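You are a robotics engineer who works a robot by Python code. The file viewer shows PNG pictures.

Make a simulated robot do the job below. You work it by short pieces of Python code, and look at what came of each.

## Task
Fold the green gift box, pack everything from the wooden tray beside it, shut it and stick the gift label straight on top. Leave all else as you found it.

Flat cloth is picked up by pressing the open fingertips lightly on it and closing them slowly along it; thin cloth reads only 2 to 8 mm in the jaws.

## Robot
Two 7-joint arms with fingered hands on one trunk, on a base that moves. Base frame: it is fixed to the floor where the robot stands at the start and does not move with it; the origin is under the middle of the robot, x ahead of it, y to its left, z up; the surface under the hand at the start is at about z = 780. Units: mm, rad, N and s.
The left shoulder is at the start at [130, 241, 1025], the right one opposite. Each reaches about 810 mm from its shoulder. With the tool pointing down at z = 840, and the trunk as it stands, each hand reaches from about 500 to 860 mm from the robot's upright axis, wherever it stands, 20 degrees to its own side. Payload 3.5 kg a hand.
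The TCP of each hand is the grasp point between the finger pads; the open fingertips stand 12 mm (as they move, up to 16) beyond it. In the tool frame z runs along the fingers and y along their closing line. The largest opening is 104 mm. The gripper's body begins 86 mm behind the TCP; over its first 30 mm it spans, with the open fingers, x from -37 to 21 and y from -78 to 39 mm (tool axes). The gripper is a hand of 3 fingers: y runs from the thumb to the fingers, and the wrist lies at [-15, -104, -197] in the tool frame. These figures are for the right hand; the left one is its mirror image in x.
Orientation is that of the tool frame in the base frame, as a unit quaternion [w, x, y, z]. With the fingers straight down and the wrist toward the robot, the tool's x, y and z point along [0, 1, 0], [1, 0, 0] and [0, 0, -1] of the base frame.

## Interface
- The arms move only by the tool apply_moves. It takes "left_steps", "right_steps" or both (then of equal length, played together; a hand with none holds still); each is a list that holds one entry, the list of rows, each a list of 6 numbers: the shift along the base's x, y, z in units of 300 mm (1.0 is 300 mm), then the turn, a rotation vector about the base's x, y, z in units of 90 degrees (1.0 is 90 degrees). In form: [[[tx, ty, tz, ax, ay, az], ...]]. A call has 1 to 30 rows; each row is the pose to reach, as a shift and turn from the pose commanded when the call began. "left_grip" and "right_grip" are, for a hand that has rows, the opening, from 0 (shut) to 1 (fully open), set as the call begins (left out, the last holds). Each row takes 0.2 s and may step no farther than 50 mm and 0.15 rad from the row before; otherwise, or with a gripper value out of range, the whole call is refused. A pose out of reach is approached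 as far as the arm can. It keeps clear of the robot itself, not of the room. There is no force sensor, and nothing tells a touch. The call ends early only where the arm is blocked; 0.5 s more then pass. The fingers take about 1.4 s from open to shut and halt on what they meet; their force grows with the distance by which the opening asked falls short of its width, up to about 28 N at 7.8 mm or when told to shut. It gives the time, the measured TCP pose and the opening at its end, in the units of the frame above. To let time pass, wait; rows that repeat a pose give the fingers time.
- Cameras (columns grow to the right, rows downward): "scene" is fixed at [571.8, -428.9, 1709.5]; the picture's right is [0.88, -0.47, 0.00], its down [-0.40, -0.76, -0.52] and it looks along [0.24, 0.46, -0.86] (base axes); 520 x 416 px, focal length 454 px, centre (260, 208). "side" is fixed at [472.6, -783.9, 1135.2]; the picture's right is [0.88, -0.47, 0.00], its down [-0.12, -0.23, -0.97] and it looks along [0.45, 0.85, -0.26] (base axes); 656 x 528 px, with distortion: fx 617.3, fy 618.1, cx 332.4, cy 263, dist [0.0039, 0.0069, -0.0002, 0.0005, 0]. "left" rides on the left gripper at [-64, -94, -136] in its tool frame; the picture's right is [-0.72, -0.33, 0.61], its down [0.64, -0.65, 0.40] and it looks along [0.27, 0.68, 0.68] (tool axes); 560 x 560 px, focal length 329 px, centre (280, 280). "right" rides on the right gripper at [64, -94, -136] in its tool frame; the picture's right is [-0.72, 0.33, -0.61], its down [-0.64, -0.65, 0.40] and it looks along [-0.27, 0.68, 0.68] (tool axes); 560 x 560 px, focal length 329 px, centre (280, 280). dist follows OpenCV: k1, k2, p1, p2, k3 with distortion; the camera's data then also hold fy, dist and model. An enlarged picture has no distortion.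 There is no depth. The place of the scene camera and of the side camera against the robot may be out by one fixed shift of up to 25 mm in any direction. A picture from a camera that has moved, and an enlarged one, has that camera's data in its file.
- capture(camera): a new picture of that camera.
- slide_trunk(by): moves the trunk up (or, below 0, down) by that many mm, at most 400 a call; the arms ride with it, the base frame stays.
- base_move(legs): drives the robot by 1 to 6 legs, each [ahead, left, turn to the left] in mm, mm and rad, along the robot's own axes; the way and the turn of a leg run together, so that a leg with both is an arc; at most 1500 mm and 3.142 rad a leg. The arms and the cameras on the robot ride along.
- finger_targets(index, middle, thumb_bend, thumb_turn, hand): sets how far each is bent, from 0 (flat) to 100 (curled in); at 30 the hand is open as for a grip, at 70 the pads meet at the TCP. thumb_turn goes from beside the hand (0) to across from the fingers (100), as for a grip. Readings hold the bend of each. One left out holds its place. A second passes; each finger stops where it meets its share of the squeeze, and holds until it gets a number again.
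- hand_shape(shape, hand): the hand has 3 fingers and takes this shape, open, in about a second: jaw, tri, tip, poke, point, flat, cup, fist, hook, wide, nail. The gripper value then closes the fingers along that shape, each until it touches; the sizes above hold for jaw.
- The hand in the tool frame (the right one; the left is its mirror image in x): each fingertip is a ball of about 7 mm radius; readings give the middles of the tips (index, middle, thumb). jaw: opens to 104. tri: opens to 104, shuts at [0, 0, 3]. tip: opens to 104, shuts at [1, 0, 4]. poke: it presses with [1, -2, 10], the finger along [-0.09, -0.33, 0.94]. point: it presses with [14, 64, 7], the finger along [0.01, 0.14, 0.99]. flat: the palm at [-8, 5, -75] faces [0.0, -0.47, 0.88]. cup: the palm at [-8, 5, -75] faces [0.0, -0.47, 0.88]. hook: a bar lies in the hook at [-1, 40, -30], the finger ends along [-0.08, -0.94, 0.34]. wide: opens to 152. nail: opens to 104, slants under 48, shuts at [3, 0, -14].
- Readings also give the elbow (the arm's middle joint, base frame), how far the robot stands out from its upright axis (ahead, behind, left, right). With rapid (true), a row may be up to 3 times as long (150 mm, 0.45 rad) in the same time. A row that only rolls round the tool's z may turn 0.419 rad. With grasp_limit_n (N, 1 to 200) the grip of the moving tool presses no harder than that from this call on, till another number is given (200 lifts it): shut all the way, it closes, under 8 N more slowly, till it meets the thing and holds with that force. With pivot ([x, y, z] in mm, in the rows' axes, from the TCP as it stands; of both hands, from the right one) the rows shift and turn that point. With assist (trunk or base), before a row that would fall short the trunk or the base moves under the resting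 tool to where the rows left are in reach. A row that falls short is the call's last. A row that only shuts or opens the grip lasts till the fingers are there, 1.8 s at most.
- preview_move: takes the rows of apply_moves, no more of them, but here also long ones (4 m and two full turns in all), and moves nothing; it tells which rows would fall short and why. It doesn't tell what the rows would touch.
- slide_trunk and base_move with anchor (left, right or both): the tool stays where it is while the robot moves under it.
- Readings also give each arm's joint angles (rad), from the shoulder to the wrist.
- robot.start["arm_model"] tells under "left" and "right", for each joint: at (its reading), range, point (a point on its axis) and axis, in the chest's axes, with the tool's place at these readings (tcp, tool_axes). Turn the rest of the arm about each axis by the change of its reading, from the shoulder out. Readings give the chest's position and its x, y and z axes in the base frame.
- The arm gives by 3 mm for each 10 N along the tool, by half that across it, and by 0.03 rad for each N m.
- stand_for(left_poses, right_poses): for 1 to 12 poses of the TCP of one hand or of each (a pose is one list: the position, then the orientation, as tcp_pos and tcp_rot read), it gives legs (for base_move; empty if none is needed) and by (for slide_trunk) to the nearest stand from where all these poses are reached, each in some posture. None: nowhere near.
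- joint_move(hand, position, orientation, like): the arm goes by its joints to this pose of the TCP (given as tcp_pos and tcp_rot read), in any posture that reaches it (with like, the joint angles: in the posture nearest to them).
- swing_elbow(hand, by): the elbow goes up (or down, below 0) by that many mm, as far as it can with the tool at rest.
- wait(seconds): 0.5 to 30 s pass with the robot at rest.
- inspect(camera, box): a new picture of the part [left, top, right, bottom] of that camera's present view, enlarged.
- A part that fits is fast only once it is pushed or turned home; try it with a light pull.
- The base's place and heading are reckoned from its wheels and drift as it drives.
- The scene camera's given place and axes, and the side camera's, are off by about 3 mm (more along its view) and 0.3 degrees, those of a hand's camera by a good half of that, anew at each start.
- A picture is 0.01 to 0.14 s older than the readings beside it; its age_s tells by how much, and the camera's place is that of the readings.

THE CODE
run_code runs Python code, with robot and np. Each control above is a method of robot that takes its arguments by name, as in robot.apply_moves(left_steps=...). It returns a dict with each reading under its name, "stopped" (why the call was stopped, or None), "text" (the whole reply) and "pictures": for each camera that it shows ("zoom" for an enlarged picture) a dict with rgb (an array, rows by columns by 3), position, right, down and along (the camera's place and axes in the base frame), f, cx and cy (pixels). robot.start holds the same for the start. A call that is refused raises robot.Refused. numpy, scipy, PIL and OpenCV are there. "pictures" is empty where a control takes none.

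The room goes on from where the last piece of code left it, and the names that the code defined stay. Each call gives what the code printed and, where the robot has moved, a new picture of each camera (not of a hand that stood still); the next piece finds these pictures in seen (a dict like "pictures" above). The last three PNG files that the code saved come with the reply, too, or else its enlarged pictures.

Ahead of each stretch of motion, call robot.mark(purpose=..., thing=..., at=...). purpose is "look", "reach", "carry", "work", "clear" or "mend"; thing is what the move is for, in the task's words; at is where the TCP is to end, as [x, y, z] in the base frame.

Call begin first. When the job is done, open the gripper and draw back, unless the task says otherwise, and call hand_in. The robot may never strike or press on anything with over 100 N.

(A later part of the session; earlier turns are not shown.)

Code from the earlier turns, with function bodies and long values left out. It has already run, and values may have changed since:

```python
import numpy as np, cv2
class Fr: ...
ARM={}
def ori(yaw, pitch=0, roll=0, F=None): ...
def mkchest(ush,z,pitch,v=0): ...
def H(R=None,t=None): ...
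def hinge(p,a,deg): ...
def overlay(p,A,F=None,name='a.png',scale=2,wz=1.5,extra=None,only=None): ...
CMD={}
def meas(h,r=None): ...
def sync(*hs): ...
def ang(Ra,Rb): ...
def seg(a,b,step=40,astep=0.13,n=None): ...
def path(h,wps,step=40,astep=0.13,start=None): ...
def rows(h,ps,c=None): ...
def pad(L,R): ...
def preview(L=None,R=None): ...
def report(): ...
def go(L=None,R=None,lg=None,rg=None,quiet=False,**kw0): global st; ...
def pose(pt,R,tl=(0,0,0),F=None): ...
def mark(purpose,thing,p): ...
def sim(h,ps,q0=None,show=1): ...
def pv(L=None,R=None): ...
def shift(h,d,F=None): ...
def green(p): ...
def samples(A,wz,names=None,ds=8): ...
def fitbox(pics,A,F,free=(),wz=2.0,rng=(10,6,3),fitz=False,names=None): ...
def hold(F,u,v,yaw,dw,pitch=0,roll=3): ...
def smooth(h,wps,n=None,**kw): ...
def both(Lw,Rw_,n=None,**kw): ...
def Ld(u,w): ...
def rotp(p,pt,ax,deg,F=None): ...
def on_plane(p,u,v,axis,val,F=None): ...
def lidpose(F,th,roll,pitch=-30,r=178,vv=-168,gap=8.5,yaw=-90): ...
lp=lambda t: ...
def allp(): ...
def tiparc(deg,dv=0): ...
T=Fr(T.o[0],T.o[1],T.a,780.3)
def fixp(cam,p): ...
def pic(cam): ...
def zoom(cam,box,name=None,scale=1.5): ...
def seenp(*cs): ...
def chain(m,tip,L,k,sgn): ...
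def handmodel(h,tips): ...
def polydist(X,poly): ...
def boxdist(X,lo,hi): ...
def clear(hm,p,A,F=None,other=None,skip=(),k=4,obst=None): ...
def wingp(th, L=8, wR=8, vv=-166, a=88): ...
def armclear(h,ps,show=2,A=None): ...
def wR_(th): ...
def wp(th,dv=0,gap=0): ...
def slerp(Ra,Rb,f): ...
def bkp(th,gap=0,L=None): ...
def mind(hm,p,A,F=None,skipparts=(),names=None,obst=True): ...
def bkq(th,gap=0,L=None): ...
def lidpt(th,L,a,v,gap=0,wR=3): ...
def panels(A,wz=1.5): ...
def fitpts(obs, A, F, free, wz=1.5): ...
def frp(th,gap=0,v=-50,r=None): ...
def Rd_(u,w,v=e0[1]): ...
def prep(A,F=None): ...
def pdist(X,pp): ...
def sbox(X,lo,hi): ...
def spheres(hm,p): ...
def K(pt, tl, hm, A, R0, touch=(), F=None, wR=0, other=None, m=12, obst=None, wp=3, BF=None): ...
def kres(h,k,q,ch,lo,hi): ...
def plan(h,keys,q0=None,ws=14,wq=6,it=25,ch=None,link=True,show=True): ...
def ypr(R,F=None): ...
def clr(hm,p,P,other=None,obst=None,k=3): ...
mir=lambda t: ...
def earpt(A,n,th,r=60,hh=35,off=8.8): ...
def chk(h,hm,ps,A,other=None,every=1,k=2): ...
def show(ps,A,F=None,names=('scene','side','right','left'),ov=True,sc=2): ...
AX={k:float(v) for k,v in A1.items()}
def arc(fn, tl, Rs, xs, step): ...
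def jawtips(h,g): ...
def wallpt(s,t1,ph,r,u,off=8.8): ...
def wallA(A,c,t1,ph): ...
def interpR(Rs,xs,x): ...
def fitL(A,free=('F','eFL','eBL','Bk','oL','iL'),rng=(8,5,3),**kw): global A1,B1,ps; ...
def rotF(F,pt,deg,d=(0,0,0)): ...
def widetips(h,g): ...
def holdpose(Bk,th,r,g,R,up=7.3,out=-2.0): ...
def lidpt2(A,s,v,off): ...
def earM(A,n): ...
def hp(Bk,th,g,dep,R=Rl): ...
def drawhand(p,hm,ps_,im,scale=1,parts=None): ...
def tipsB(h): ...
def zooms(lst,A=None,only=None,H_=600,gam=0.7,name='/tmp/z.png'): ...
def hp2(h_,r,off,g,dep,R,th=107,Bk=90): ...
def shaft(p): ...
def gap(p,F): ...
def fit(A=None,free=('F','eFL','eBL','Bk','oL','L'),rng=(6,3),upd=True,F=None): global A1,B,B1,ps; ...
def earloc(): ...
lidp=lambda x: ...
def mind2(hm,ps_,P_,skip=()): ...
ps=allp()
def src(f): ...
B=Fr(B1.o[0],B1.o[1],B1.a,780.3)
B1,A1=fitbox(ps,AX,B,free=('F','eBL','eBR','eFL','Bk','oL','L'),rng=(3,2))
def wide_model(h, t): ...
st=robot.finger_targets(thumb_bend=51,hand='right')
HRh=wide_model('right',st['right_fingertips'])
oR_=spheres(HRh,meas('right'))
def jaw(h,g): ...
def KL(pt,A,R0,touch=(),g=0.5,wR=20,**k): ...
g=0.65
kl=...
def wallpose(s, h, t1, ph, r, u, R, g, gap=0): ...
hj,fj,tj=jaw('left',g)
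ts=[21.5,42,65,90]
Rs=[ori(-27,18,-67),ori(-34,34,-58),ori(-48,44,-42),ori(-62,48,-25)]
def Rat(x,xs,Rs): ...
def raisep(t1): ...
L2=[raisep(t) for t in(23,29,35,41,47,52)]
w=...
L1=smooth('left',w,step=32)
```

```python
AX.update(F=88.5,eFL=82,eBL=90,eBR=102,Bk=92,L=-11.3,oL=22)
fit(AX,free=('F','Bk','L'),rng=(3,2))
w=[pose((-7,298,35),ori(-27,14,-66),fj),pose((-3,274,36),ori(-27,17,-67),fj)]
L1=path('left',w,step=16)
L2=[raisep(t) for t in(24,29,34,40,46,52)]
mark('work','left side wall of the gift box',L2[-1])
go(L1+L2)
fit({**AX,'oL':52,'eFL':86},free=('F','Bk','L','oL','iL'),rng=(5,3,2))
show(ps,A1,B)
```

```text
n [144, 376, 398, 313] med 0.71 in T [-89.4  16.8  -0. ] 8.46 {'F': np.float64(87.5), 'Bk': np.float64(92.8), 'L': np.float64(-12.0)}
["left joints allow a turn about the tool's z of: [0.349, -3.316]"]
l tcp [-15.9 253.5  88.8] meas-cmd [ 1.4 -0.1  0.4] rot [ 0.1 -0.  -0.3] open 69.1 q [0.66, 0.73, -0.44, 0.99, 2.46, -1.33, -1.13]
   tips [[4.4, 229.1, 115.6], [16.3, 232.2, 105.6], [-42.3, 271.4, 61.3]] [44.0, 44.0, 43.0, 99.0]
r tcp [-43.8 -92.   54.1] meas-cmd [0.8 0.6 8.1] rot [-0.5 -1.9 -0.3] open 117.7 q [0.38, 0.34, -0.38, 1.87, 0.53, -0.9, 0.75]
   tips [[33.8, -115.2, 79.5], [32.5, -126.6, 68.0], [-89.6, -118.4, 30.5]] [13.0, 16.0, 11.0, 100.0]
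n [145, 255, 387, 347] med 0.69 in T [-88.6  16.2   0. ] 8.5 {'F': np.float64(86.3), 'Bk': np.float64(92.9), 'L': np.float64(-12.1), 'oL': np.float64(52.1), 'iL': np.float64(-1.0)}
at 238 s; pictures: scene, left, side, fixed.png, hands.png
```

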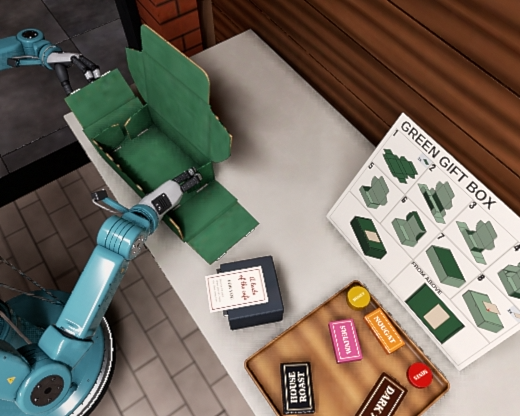

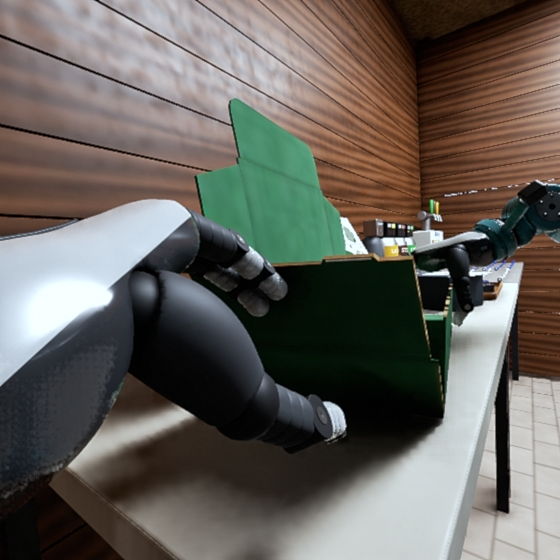

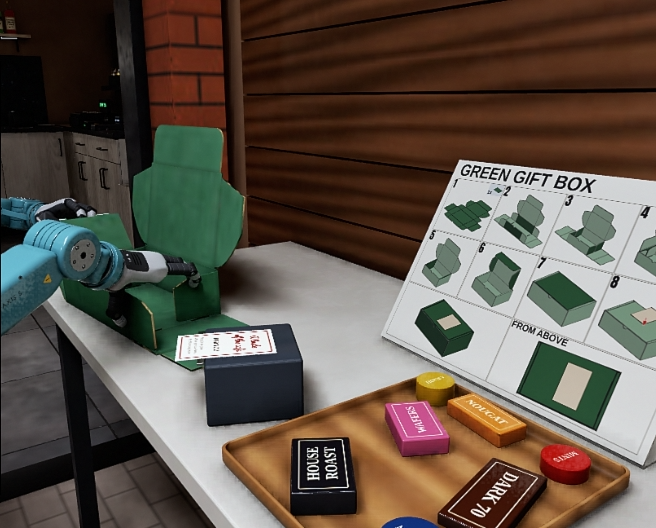

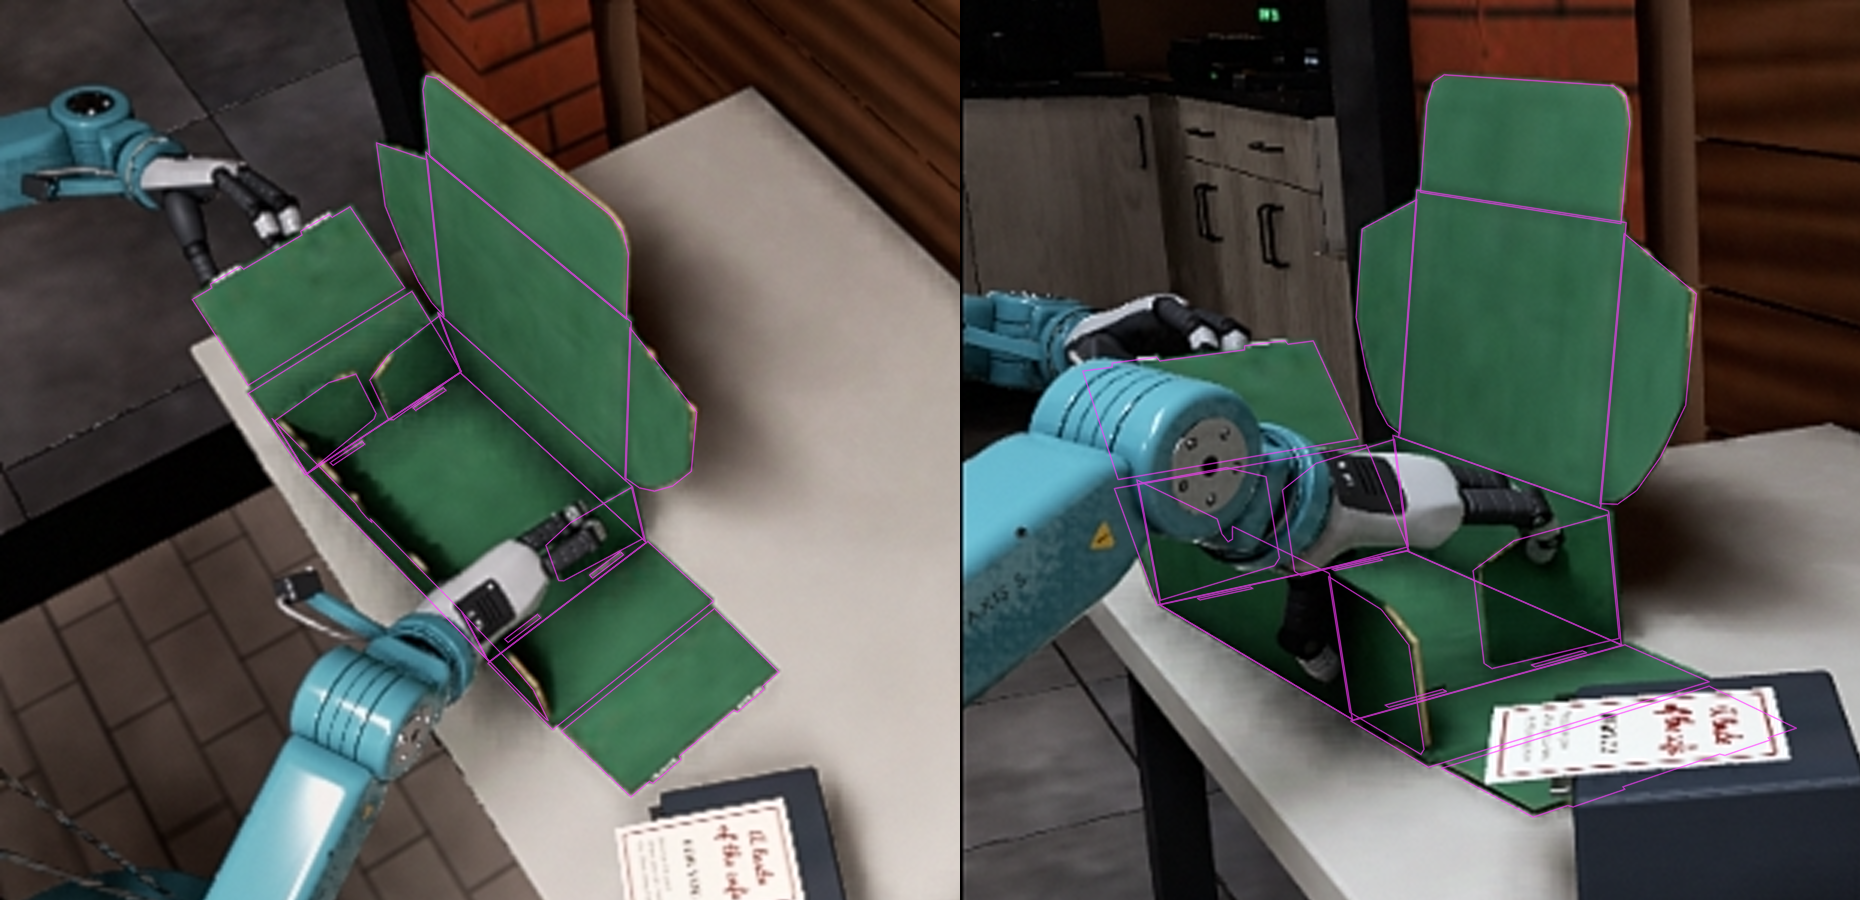

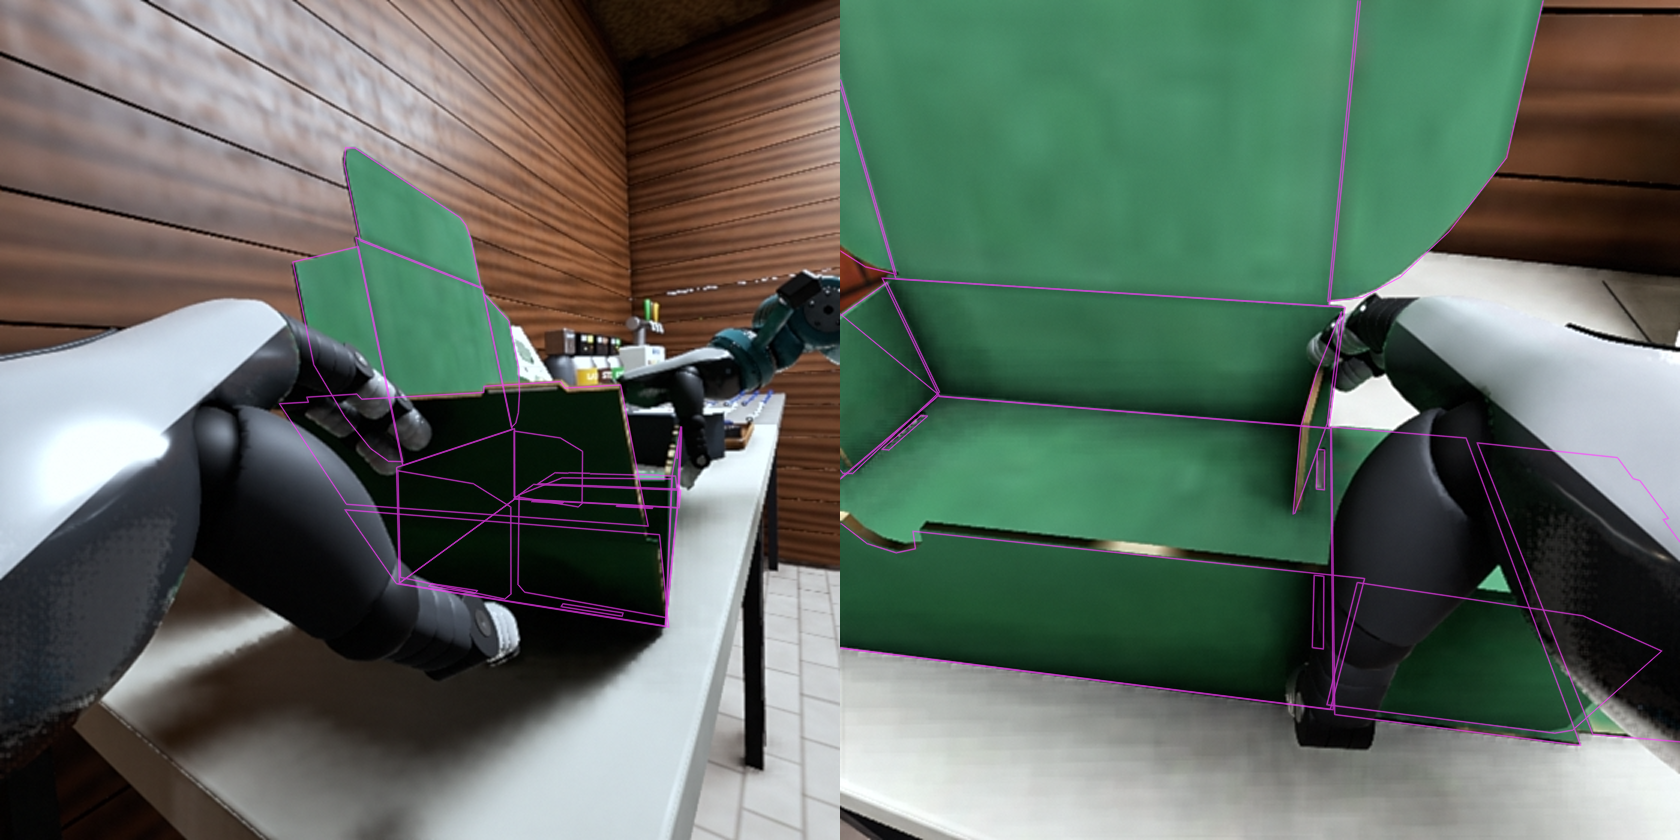

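```python
L2=[raisep(t) for t in(58,65,72,78,84,88,90)]
go(L2)
fit({**AX,'oL':89,'eFL':90,'eBL':90},free=('F','Bk','L','oL','iL'),rng=(4,2))
zs=zooms([('scene',[75,70,175,150]),('left',[130,100,480,450]),('side',[90,150,190,290])],H_=620,gam=0.6)
```

```text
["left joints allow a turn about the tool's z of: [1.047, -0.873]"]
l tcp [ -5.2 167.6 121.3] meas-cmd [1.6 1.2 1.3] rot [-0.1 -0.   0.1] open 70.0 q [0.7, 0.66, -0.47, 1.24, 2.31, -1.14, -1.28]
   tips [[1.5, 139.5, 151.1], [17.9, 142.7, 146.2], [-19.3, 189.6, 88.2]] [44.0, 44.0, 43.0, 99.0]
r tcp [-44.2 -91.4  54.1] meas-cmd [1.1 0.4 8.1] rot [-0.5 -1.9 -0.3] open 117.7 q [0.38, 0.34, -0.38, 1.87, 0.54, -0.9, 0.74]
   tips [[33.4, -114.6, 79.5], [32.1, -126.0, 68.0], [-90.0, -117.8, 30.5]] [13.0, 16.0, 11.0, 100.0]
n [138, 189, 372, 334] med 0.73 in T [-87.3  15.1  -0. ] 8.76 {'F': np.float64(87.8), 'Bk': np.float64(94.0), 'L': np.float64(-13.2), 'oL': np.float64(86.2), 'iL': np.float64(10.0)}
at 240 s; pictures: scene, left, side
```

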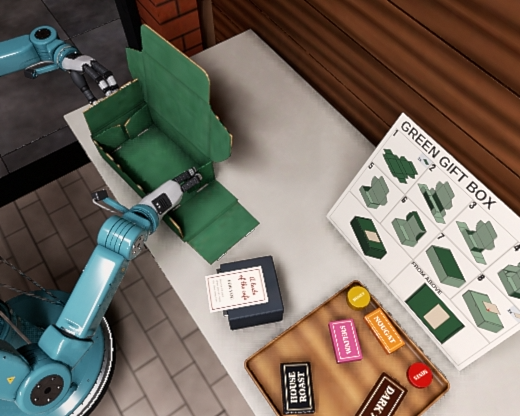

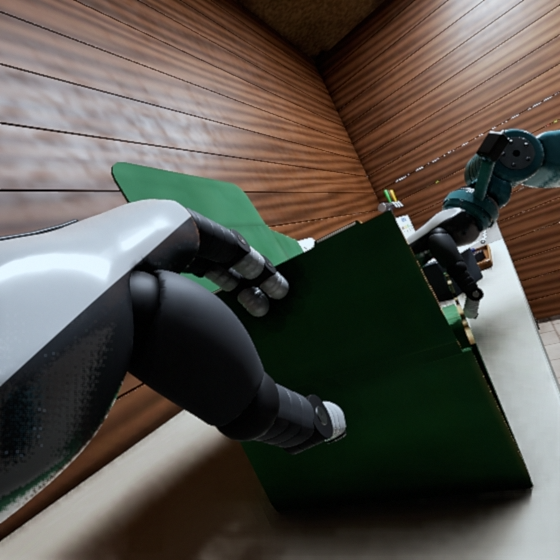

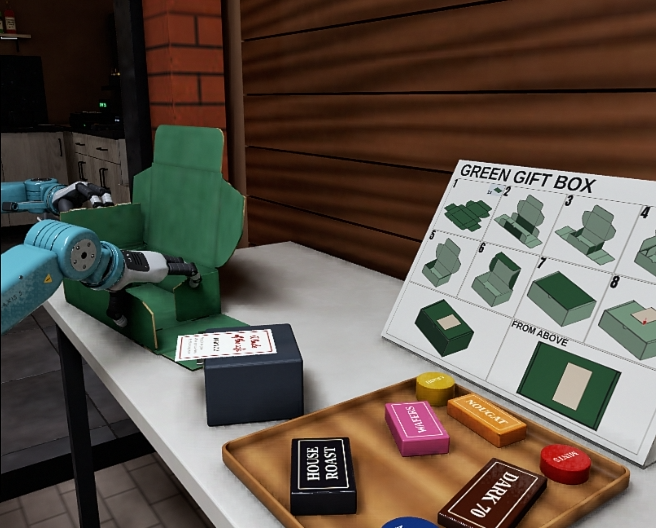

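View /tmp/z.png

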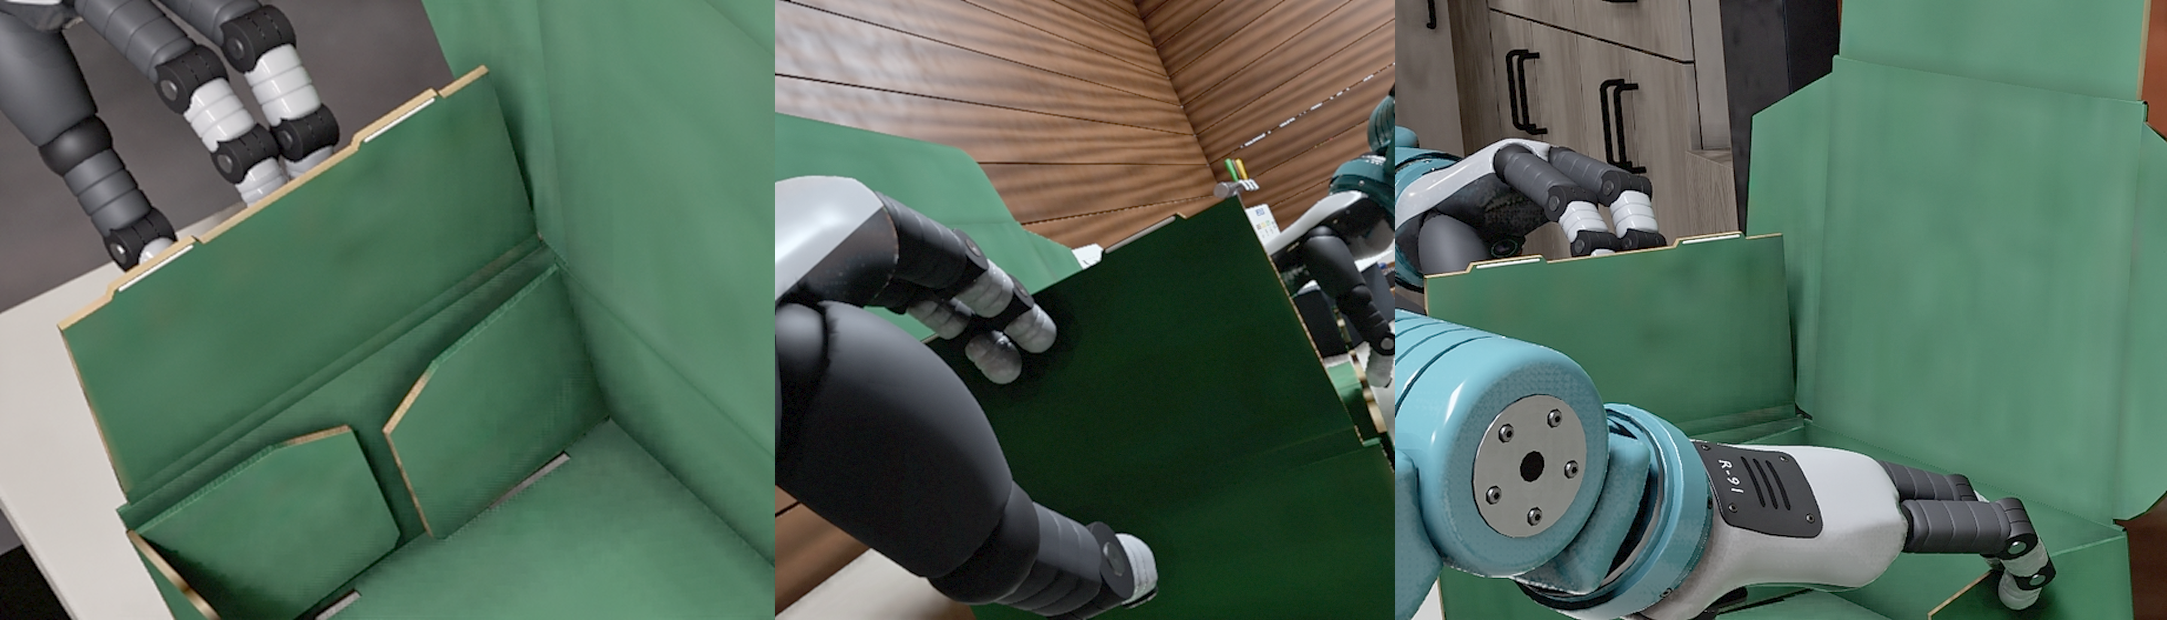

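```python
zs=zooms([('scene',[125,88,155,118]),('side',[122,215,160,262]),('right',[0,120,110,260]),('left',[430,290,510,400])],H_=520,gam=0.6)
show(ps,A1,B)
```

```text
at 240 s; pictures: fixed.png, hands.png
```

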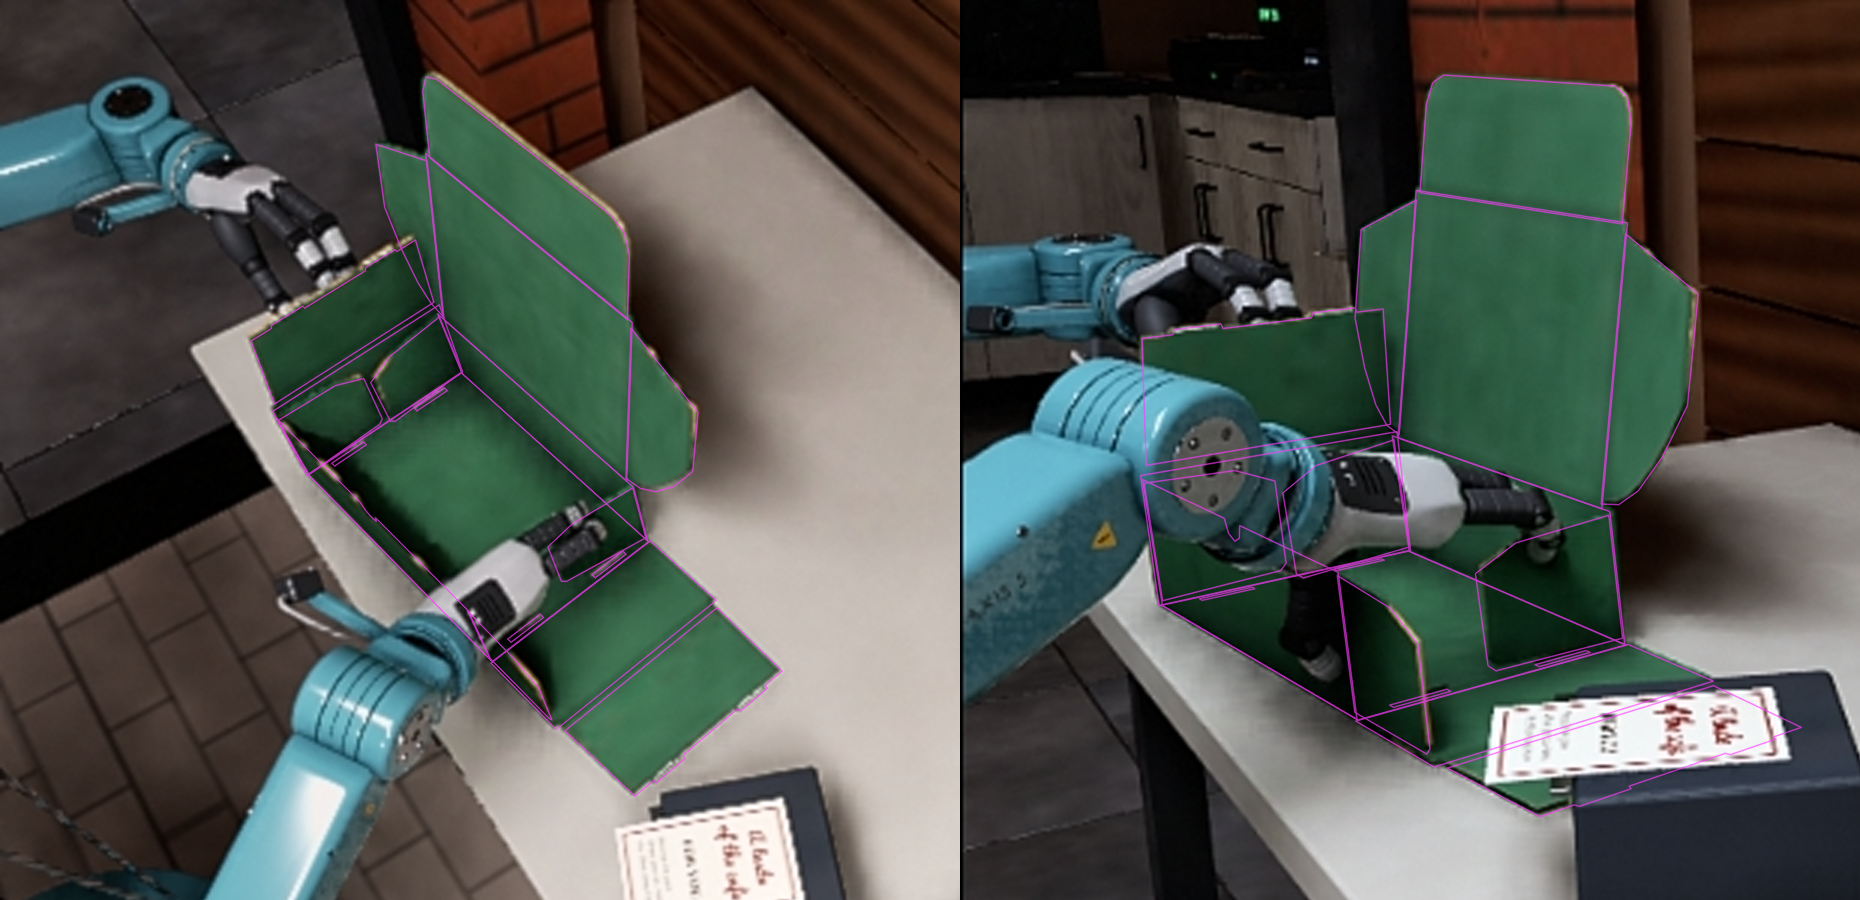

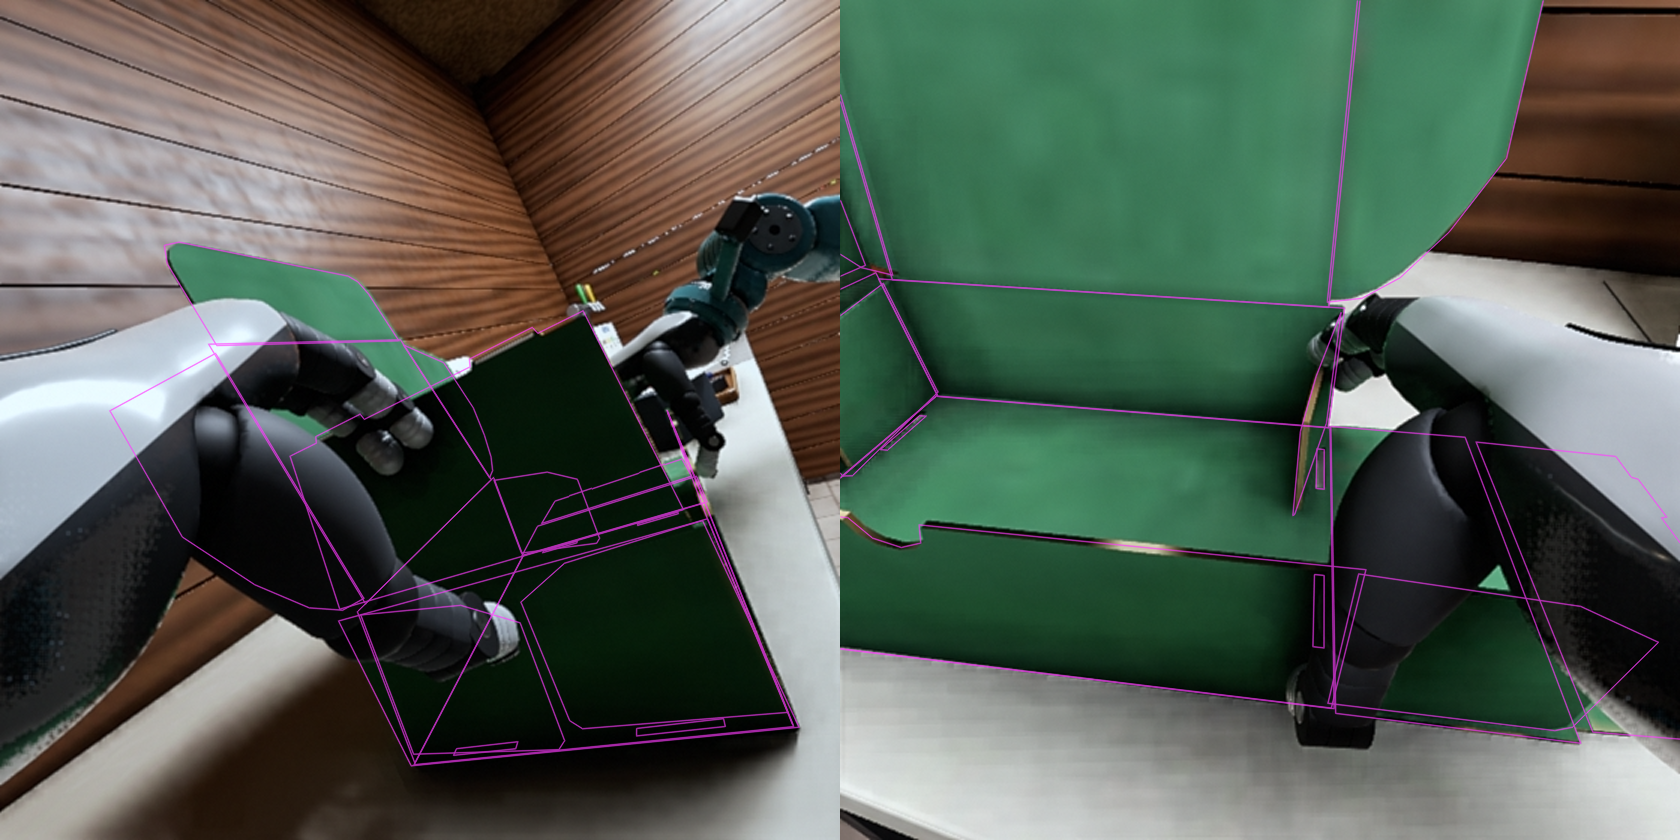

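View /tmp/z.png

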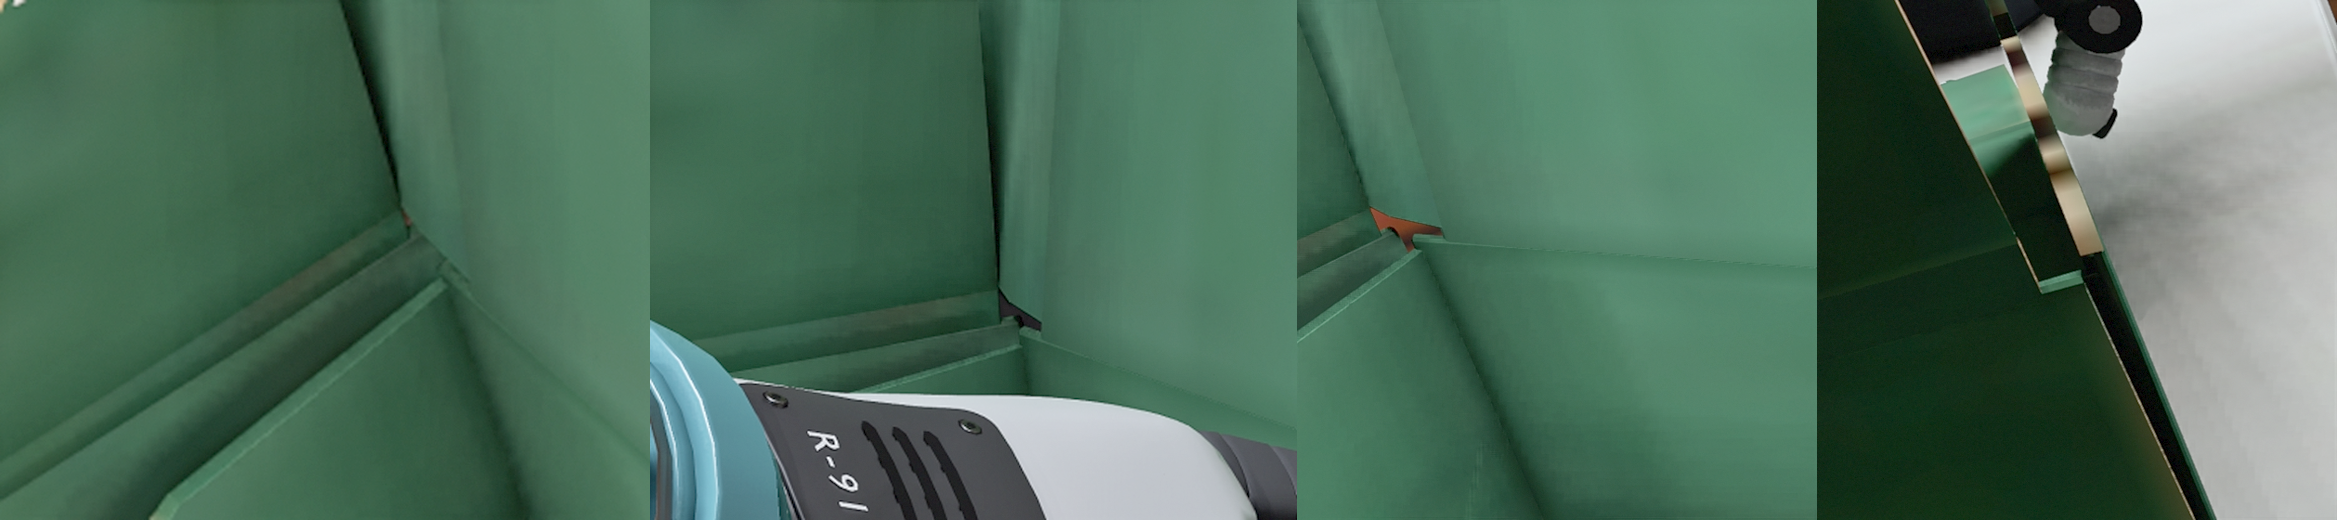

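```python
B=Fr(*T.w(np.array([-88.6,16.0,0]))[:2],T.a+np.radians(8.55),780.3)
phs=[0,45,90,135,178];Rp=[ori(-62,48,-25),ori(-75,48,-10),ori(-84,37,0),ori(-87,16,0),ori(-88,2,0)]
def rollp(ph,g_=0.65,gap=0): return wallpose(1,'left',90,ph,np.interp(ph,phs,[58,51,48,45,41]),8,Rat(ph,phs,Rp),g_,gap)
L3=[rollp(p_) for p_ in(8,17,27,37,47,56)]
mark('work','left inner wall of the gift box',L3[-1])
print(pv(L3))
go(L3)
Ax=wallA(AX,'L',88,58)
fit(Ax,free=('F','Bk','L','oL','iL'),rng=(6,3,2))
zs=zooms([('scene',[75,70,175,150]),('left',[130,100,480,450]),('side',[90,150,190,290])],H_=620,gam=0.6,name='/tmp/z2.png')
```

```text
ok
["left joints allow a turn about the tool's z of: [1.745, -0.698]"]
l tcp [  0.8 122.6  98.3] meas-cmd [ 1.7  2.  -0.1] rot [-0.2 -0.   0. ] open 69.6 q [0.75, 0.58, -0.53, 1.25, 2.15, -1.08, -1.39]
   tips [[0.9, 91.1, 125.4], [17.9, 92.8, 124.5], [-6.0, 148.8, 66.0]] [44.0, 44.0, 42.0, 99.0]
r tcp [-44.4 -91.3  54. ] meas-cmd [1.  0.3 8. ] rot [-0.5 -1.9 -0.3] open 117.7 q [0.38, 0.34, -0.38, 1.87, 0.54, -0.9, 0.74]
   tips [[33.2, -114.6, 79.4], [31.9, -126.0, 67.9], [-90.2, -117.7, 30.4]] [13.0, 16.0, 11.0, 100.0]
n [150, 206, 440, 332] med 0.73 in T [-87.4  15.4  -0. ] 8.67 {'F': np.float64(88.5), 'Bk': np.float64(94.0), 'L': np.float64(-13.5), 'oL': np.float64(88.2), 'iL': np.float64(26.0)}
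at 241 s; pictures: scene, left, side
```

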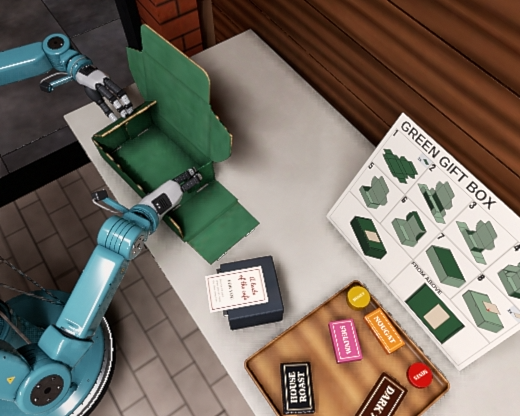

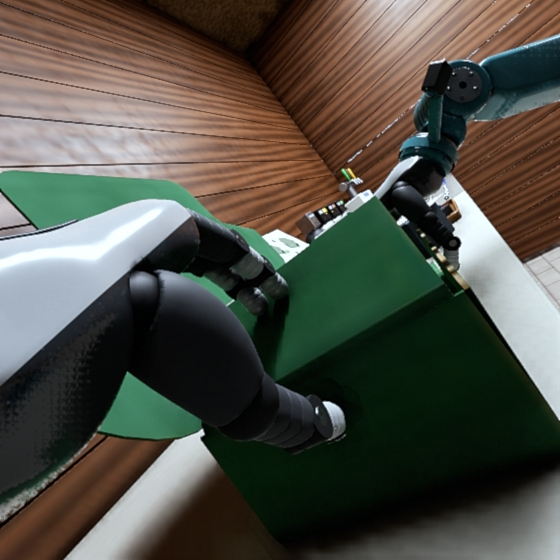

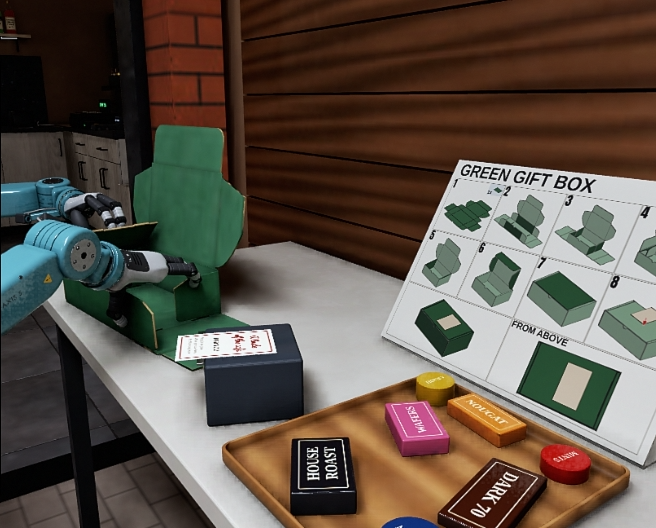

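View /tmp/z2.png

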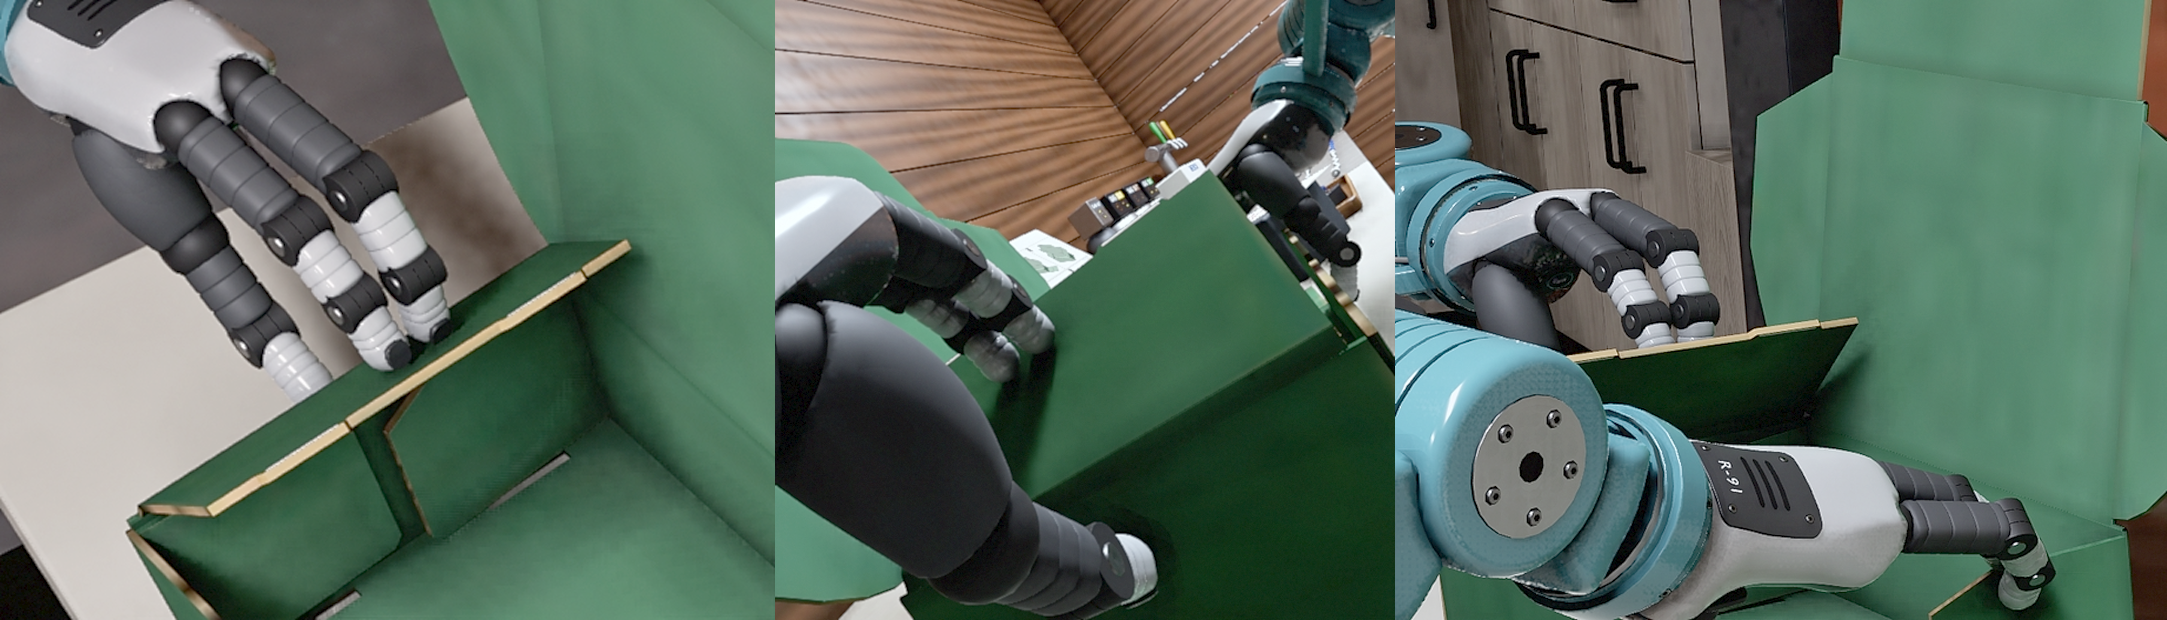

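```python
pp=(66,76,86,96,106,116,124)
L3=[rollp(p_) for p_ in pp]
hj,fj,tj=jaw('left',0.65)
for p_,q_ in zip(pp,L3): print(p_,np.round(B.l(q_[0]+q_[1]@fj)),np.round(B.l(q_[0]+q_[1]@tj)),clr(hj,q_,prep(wallA(AX,'L',89,p_)),oR_))
go(L3)
Ax=wallA(AX,'L',88,126)
fit(Ax,free=('F','Bk','L','oL','iL'),rng=(6,3,2))
zs=zooms([('scene',[75,70,175,150]),('left',[130,100,480,450]),('right',[0,140,150,340])],H_=620,gam=0.6,name='/tmp/z3.png')
```

```text
66 [  8.  83. 115.] [ -5. 143.  60.] iL/mid3:-2 oL/th3:5 eFL/th3:8
76 [  8.  79. 107.] [ -4. 141.  54.] iL/mid3:-1 oL/th3:3 eFL/th3:7
86 [ 8. 76. 98.] [ -2. 141.  49.] iL/mid3:-1 oL/th3:3 eFL/th3:7
96 [ 8. 75. 90.] [ -1. 143.  44.] iL/mid3:-1 oL/th3:6 eFL/th3:9
106 [ 8. 75. 81.] [ -0. 147.  41.] iL/mid3:-1 oL/th2:8 eFL/th2:11
116 [ 8. 77. 73.] [  0. 152.  39.] iL/mid3:-0 oL/th2:11 eFL/th2:15
124 [ 8. 79. 66.] [  1. 156.  38.] iL/mid3:-0 oL/th2:14 eFL/th2:18
["left joints allow a turn about the tool's z of: [1.222, -3.84]"]
l tcp [  3.6 120.6  58.9] meas-cmd [0.7 1.2 0.8] rot [0.1 0.2 0.2] open 70.3 q [0.96, 0.62, -0.81, 1.3, 1.82, -1.06, -1.16]
   tips [[-0.0, 80.7, 69.9], [17.4, 81.1, 71.6], [0.5, 158.5, 40.7]] [44.0, 43.0, 42.0, 99.0]
r tcp [-45.6 -90.5  54. ] meas-cmd [1.1 0.2 8. ] rot [-0.6 -2.  -0.3] open 117.8 q [0.38, 0.34, -0.38, 1.87, 0.54, -0.9, 0.75]
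   tips [[32.8, -113.9, 80.4], [30.5, -125.4, 68.1], [-91.5, -116.8, 30.4]] [13.0, 16.0, 11.0, 100.0]
n [145, 245, 387, 318] med 0.82 in T [-87.4  14.4   0. ] 8.84 {'F': np.float64(87.9), 'Bk': np.float64(93.1), 'L': np.float64(-12.3), 'oL': np.float64(85.5), 'iL': np.float64(60.4)}
at 243 s; pictures: scene, left, side
```

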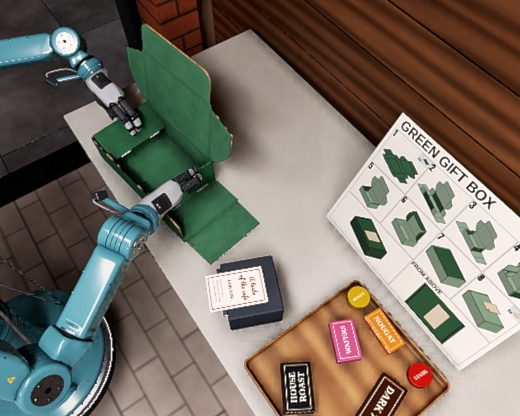

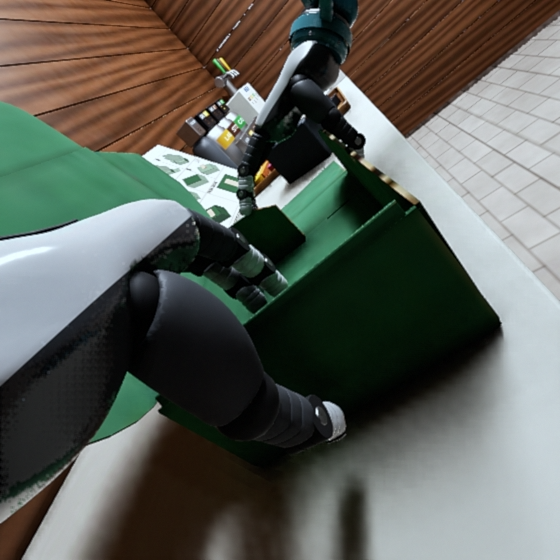

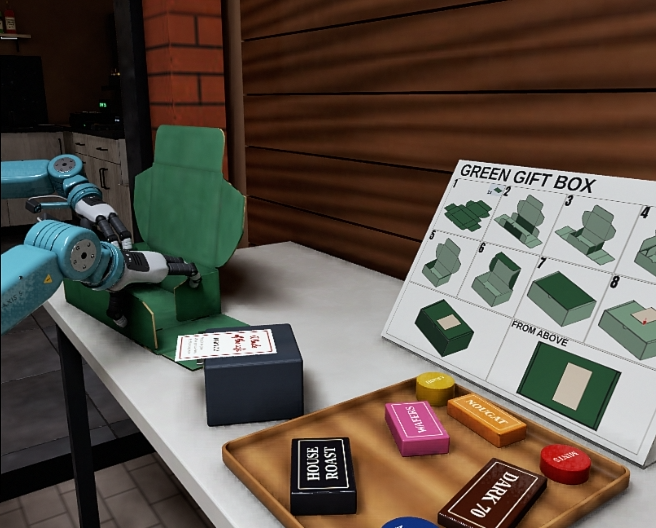

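View /tmp/z3.png

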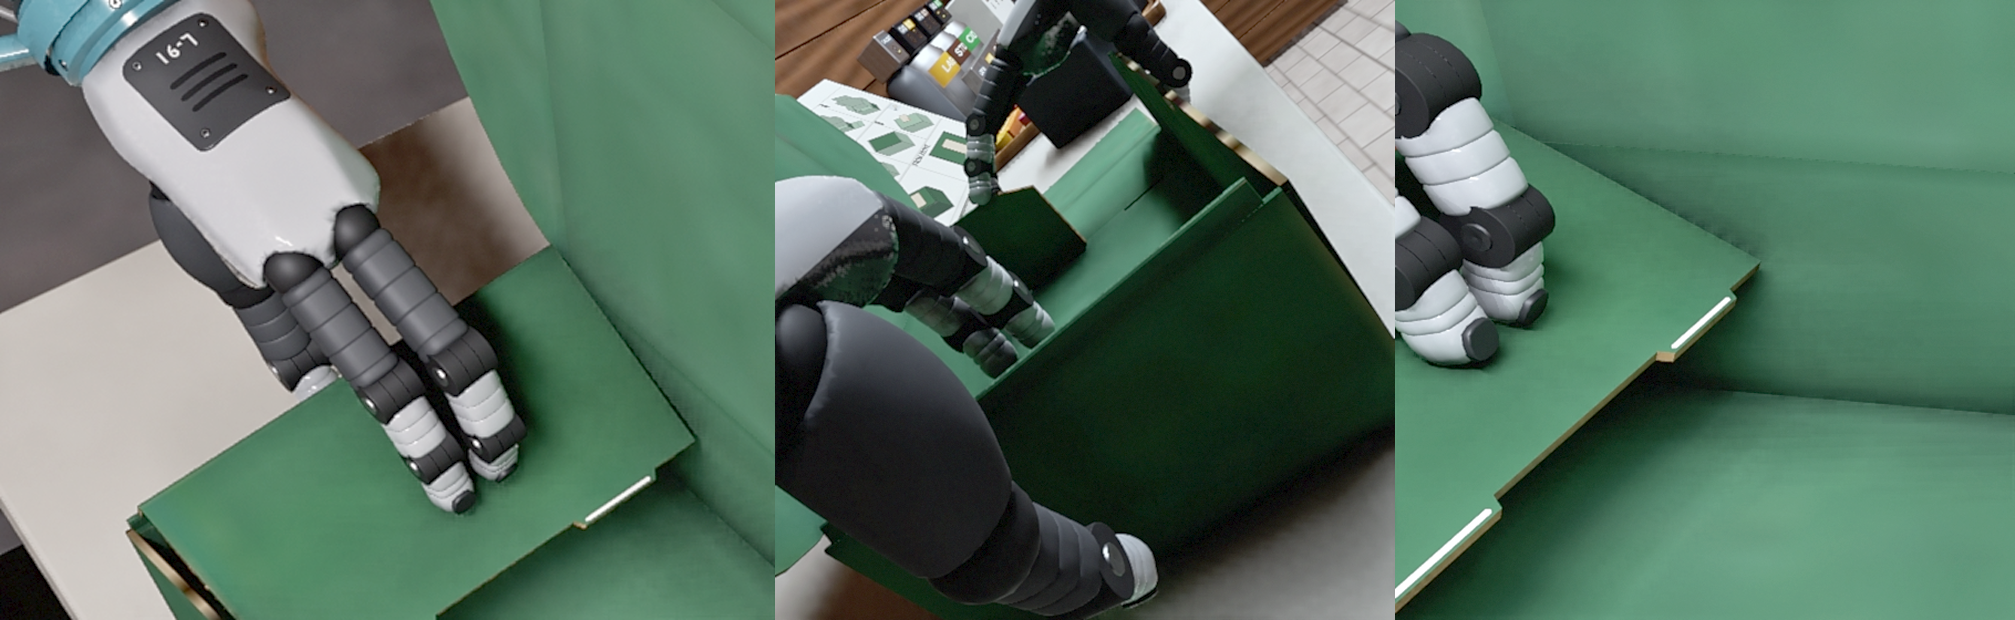

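```python
B=Fr(*T.w(np.array([-88.3,15.4,0]))[:2],T.a+np.radians(8.6),780.3)
steps=[(0.47,136),(0.33,152),(0.19,168)]
SP=[]
for g_,p_ in steps:
    q_=rollp(p_,g_);h_,f_,t_=jaw('left',g_);SP.append(q_)
    print(g_,p_,'tcp',np.round(B.l(q_[0]),1),'f',np.round(B.l(q_[0]+q_[1]@f_)),'t',np.round(B.l(q_[0]+q_[1]@t_)),ypr(q_[1]),clr(h_,q_,prep(wallA(AX,'L',90,p_)),oR_,k=4))
qf=pose((8,124.0,45),ori(-89,3,0));h_,f_,t_=jaw('left',0.09)
print(np.round(B.l(qf[0]+qf[1]@f_)),np.round(B.l(qf[0]+qf[1]@t_)),clr(h_,qf,prep(wallA(AX,'L',90,180)),oR_,k=4))
print(np.round(B.l(CMD['left'][0]),1),ypr(CMD['left'][1]),pv(path('left',SP+[qf])))
```

```text
0.47 136 tcp [  3.9 116.2  56.3] f [ 8. 84. 58.] t [  2. 146.  42.] [-87, 16, 0] iL/mid3:0 oL/th2:5 eBL/th2:8 eFL/th2:9
0.33 152 tcp [  4.4 118.1  51.3] f [ 8. 93. 49.] t [  3. 142.  41.] [-87, 10, 0] iL/mid3:-0 oL/th2:1 eBL/th2:4 eFL/th2:5
0.19 168 tcp [  4.8 121.1  47.3] f [  8. 104.  43.] t [  4. 138.  41.] [-88, 5, 0] oL/th2:-2 iL/mid3:0 eBL/th2:1 eFL/th2:2
[ 11. 112.  41.] [  8. 136.  40.] oL/th2:-4 eBL/th2:-1 iL/mid3:0 eFL/th2:3
[  3.7 119.2  58.1] [-86, 21, 0] ok
at 243 s; pictures: scene, side
```

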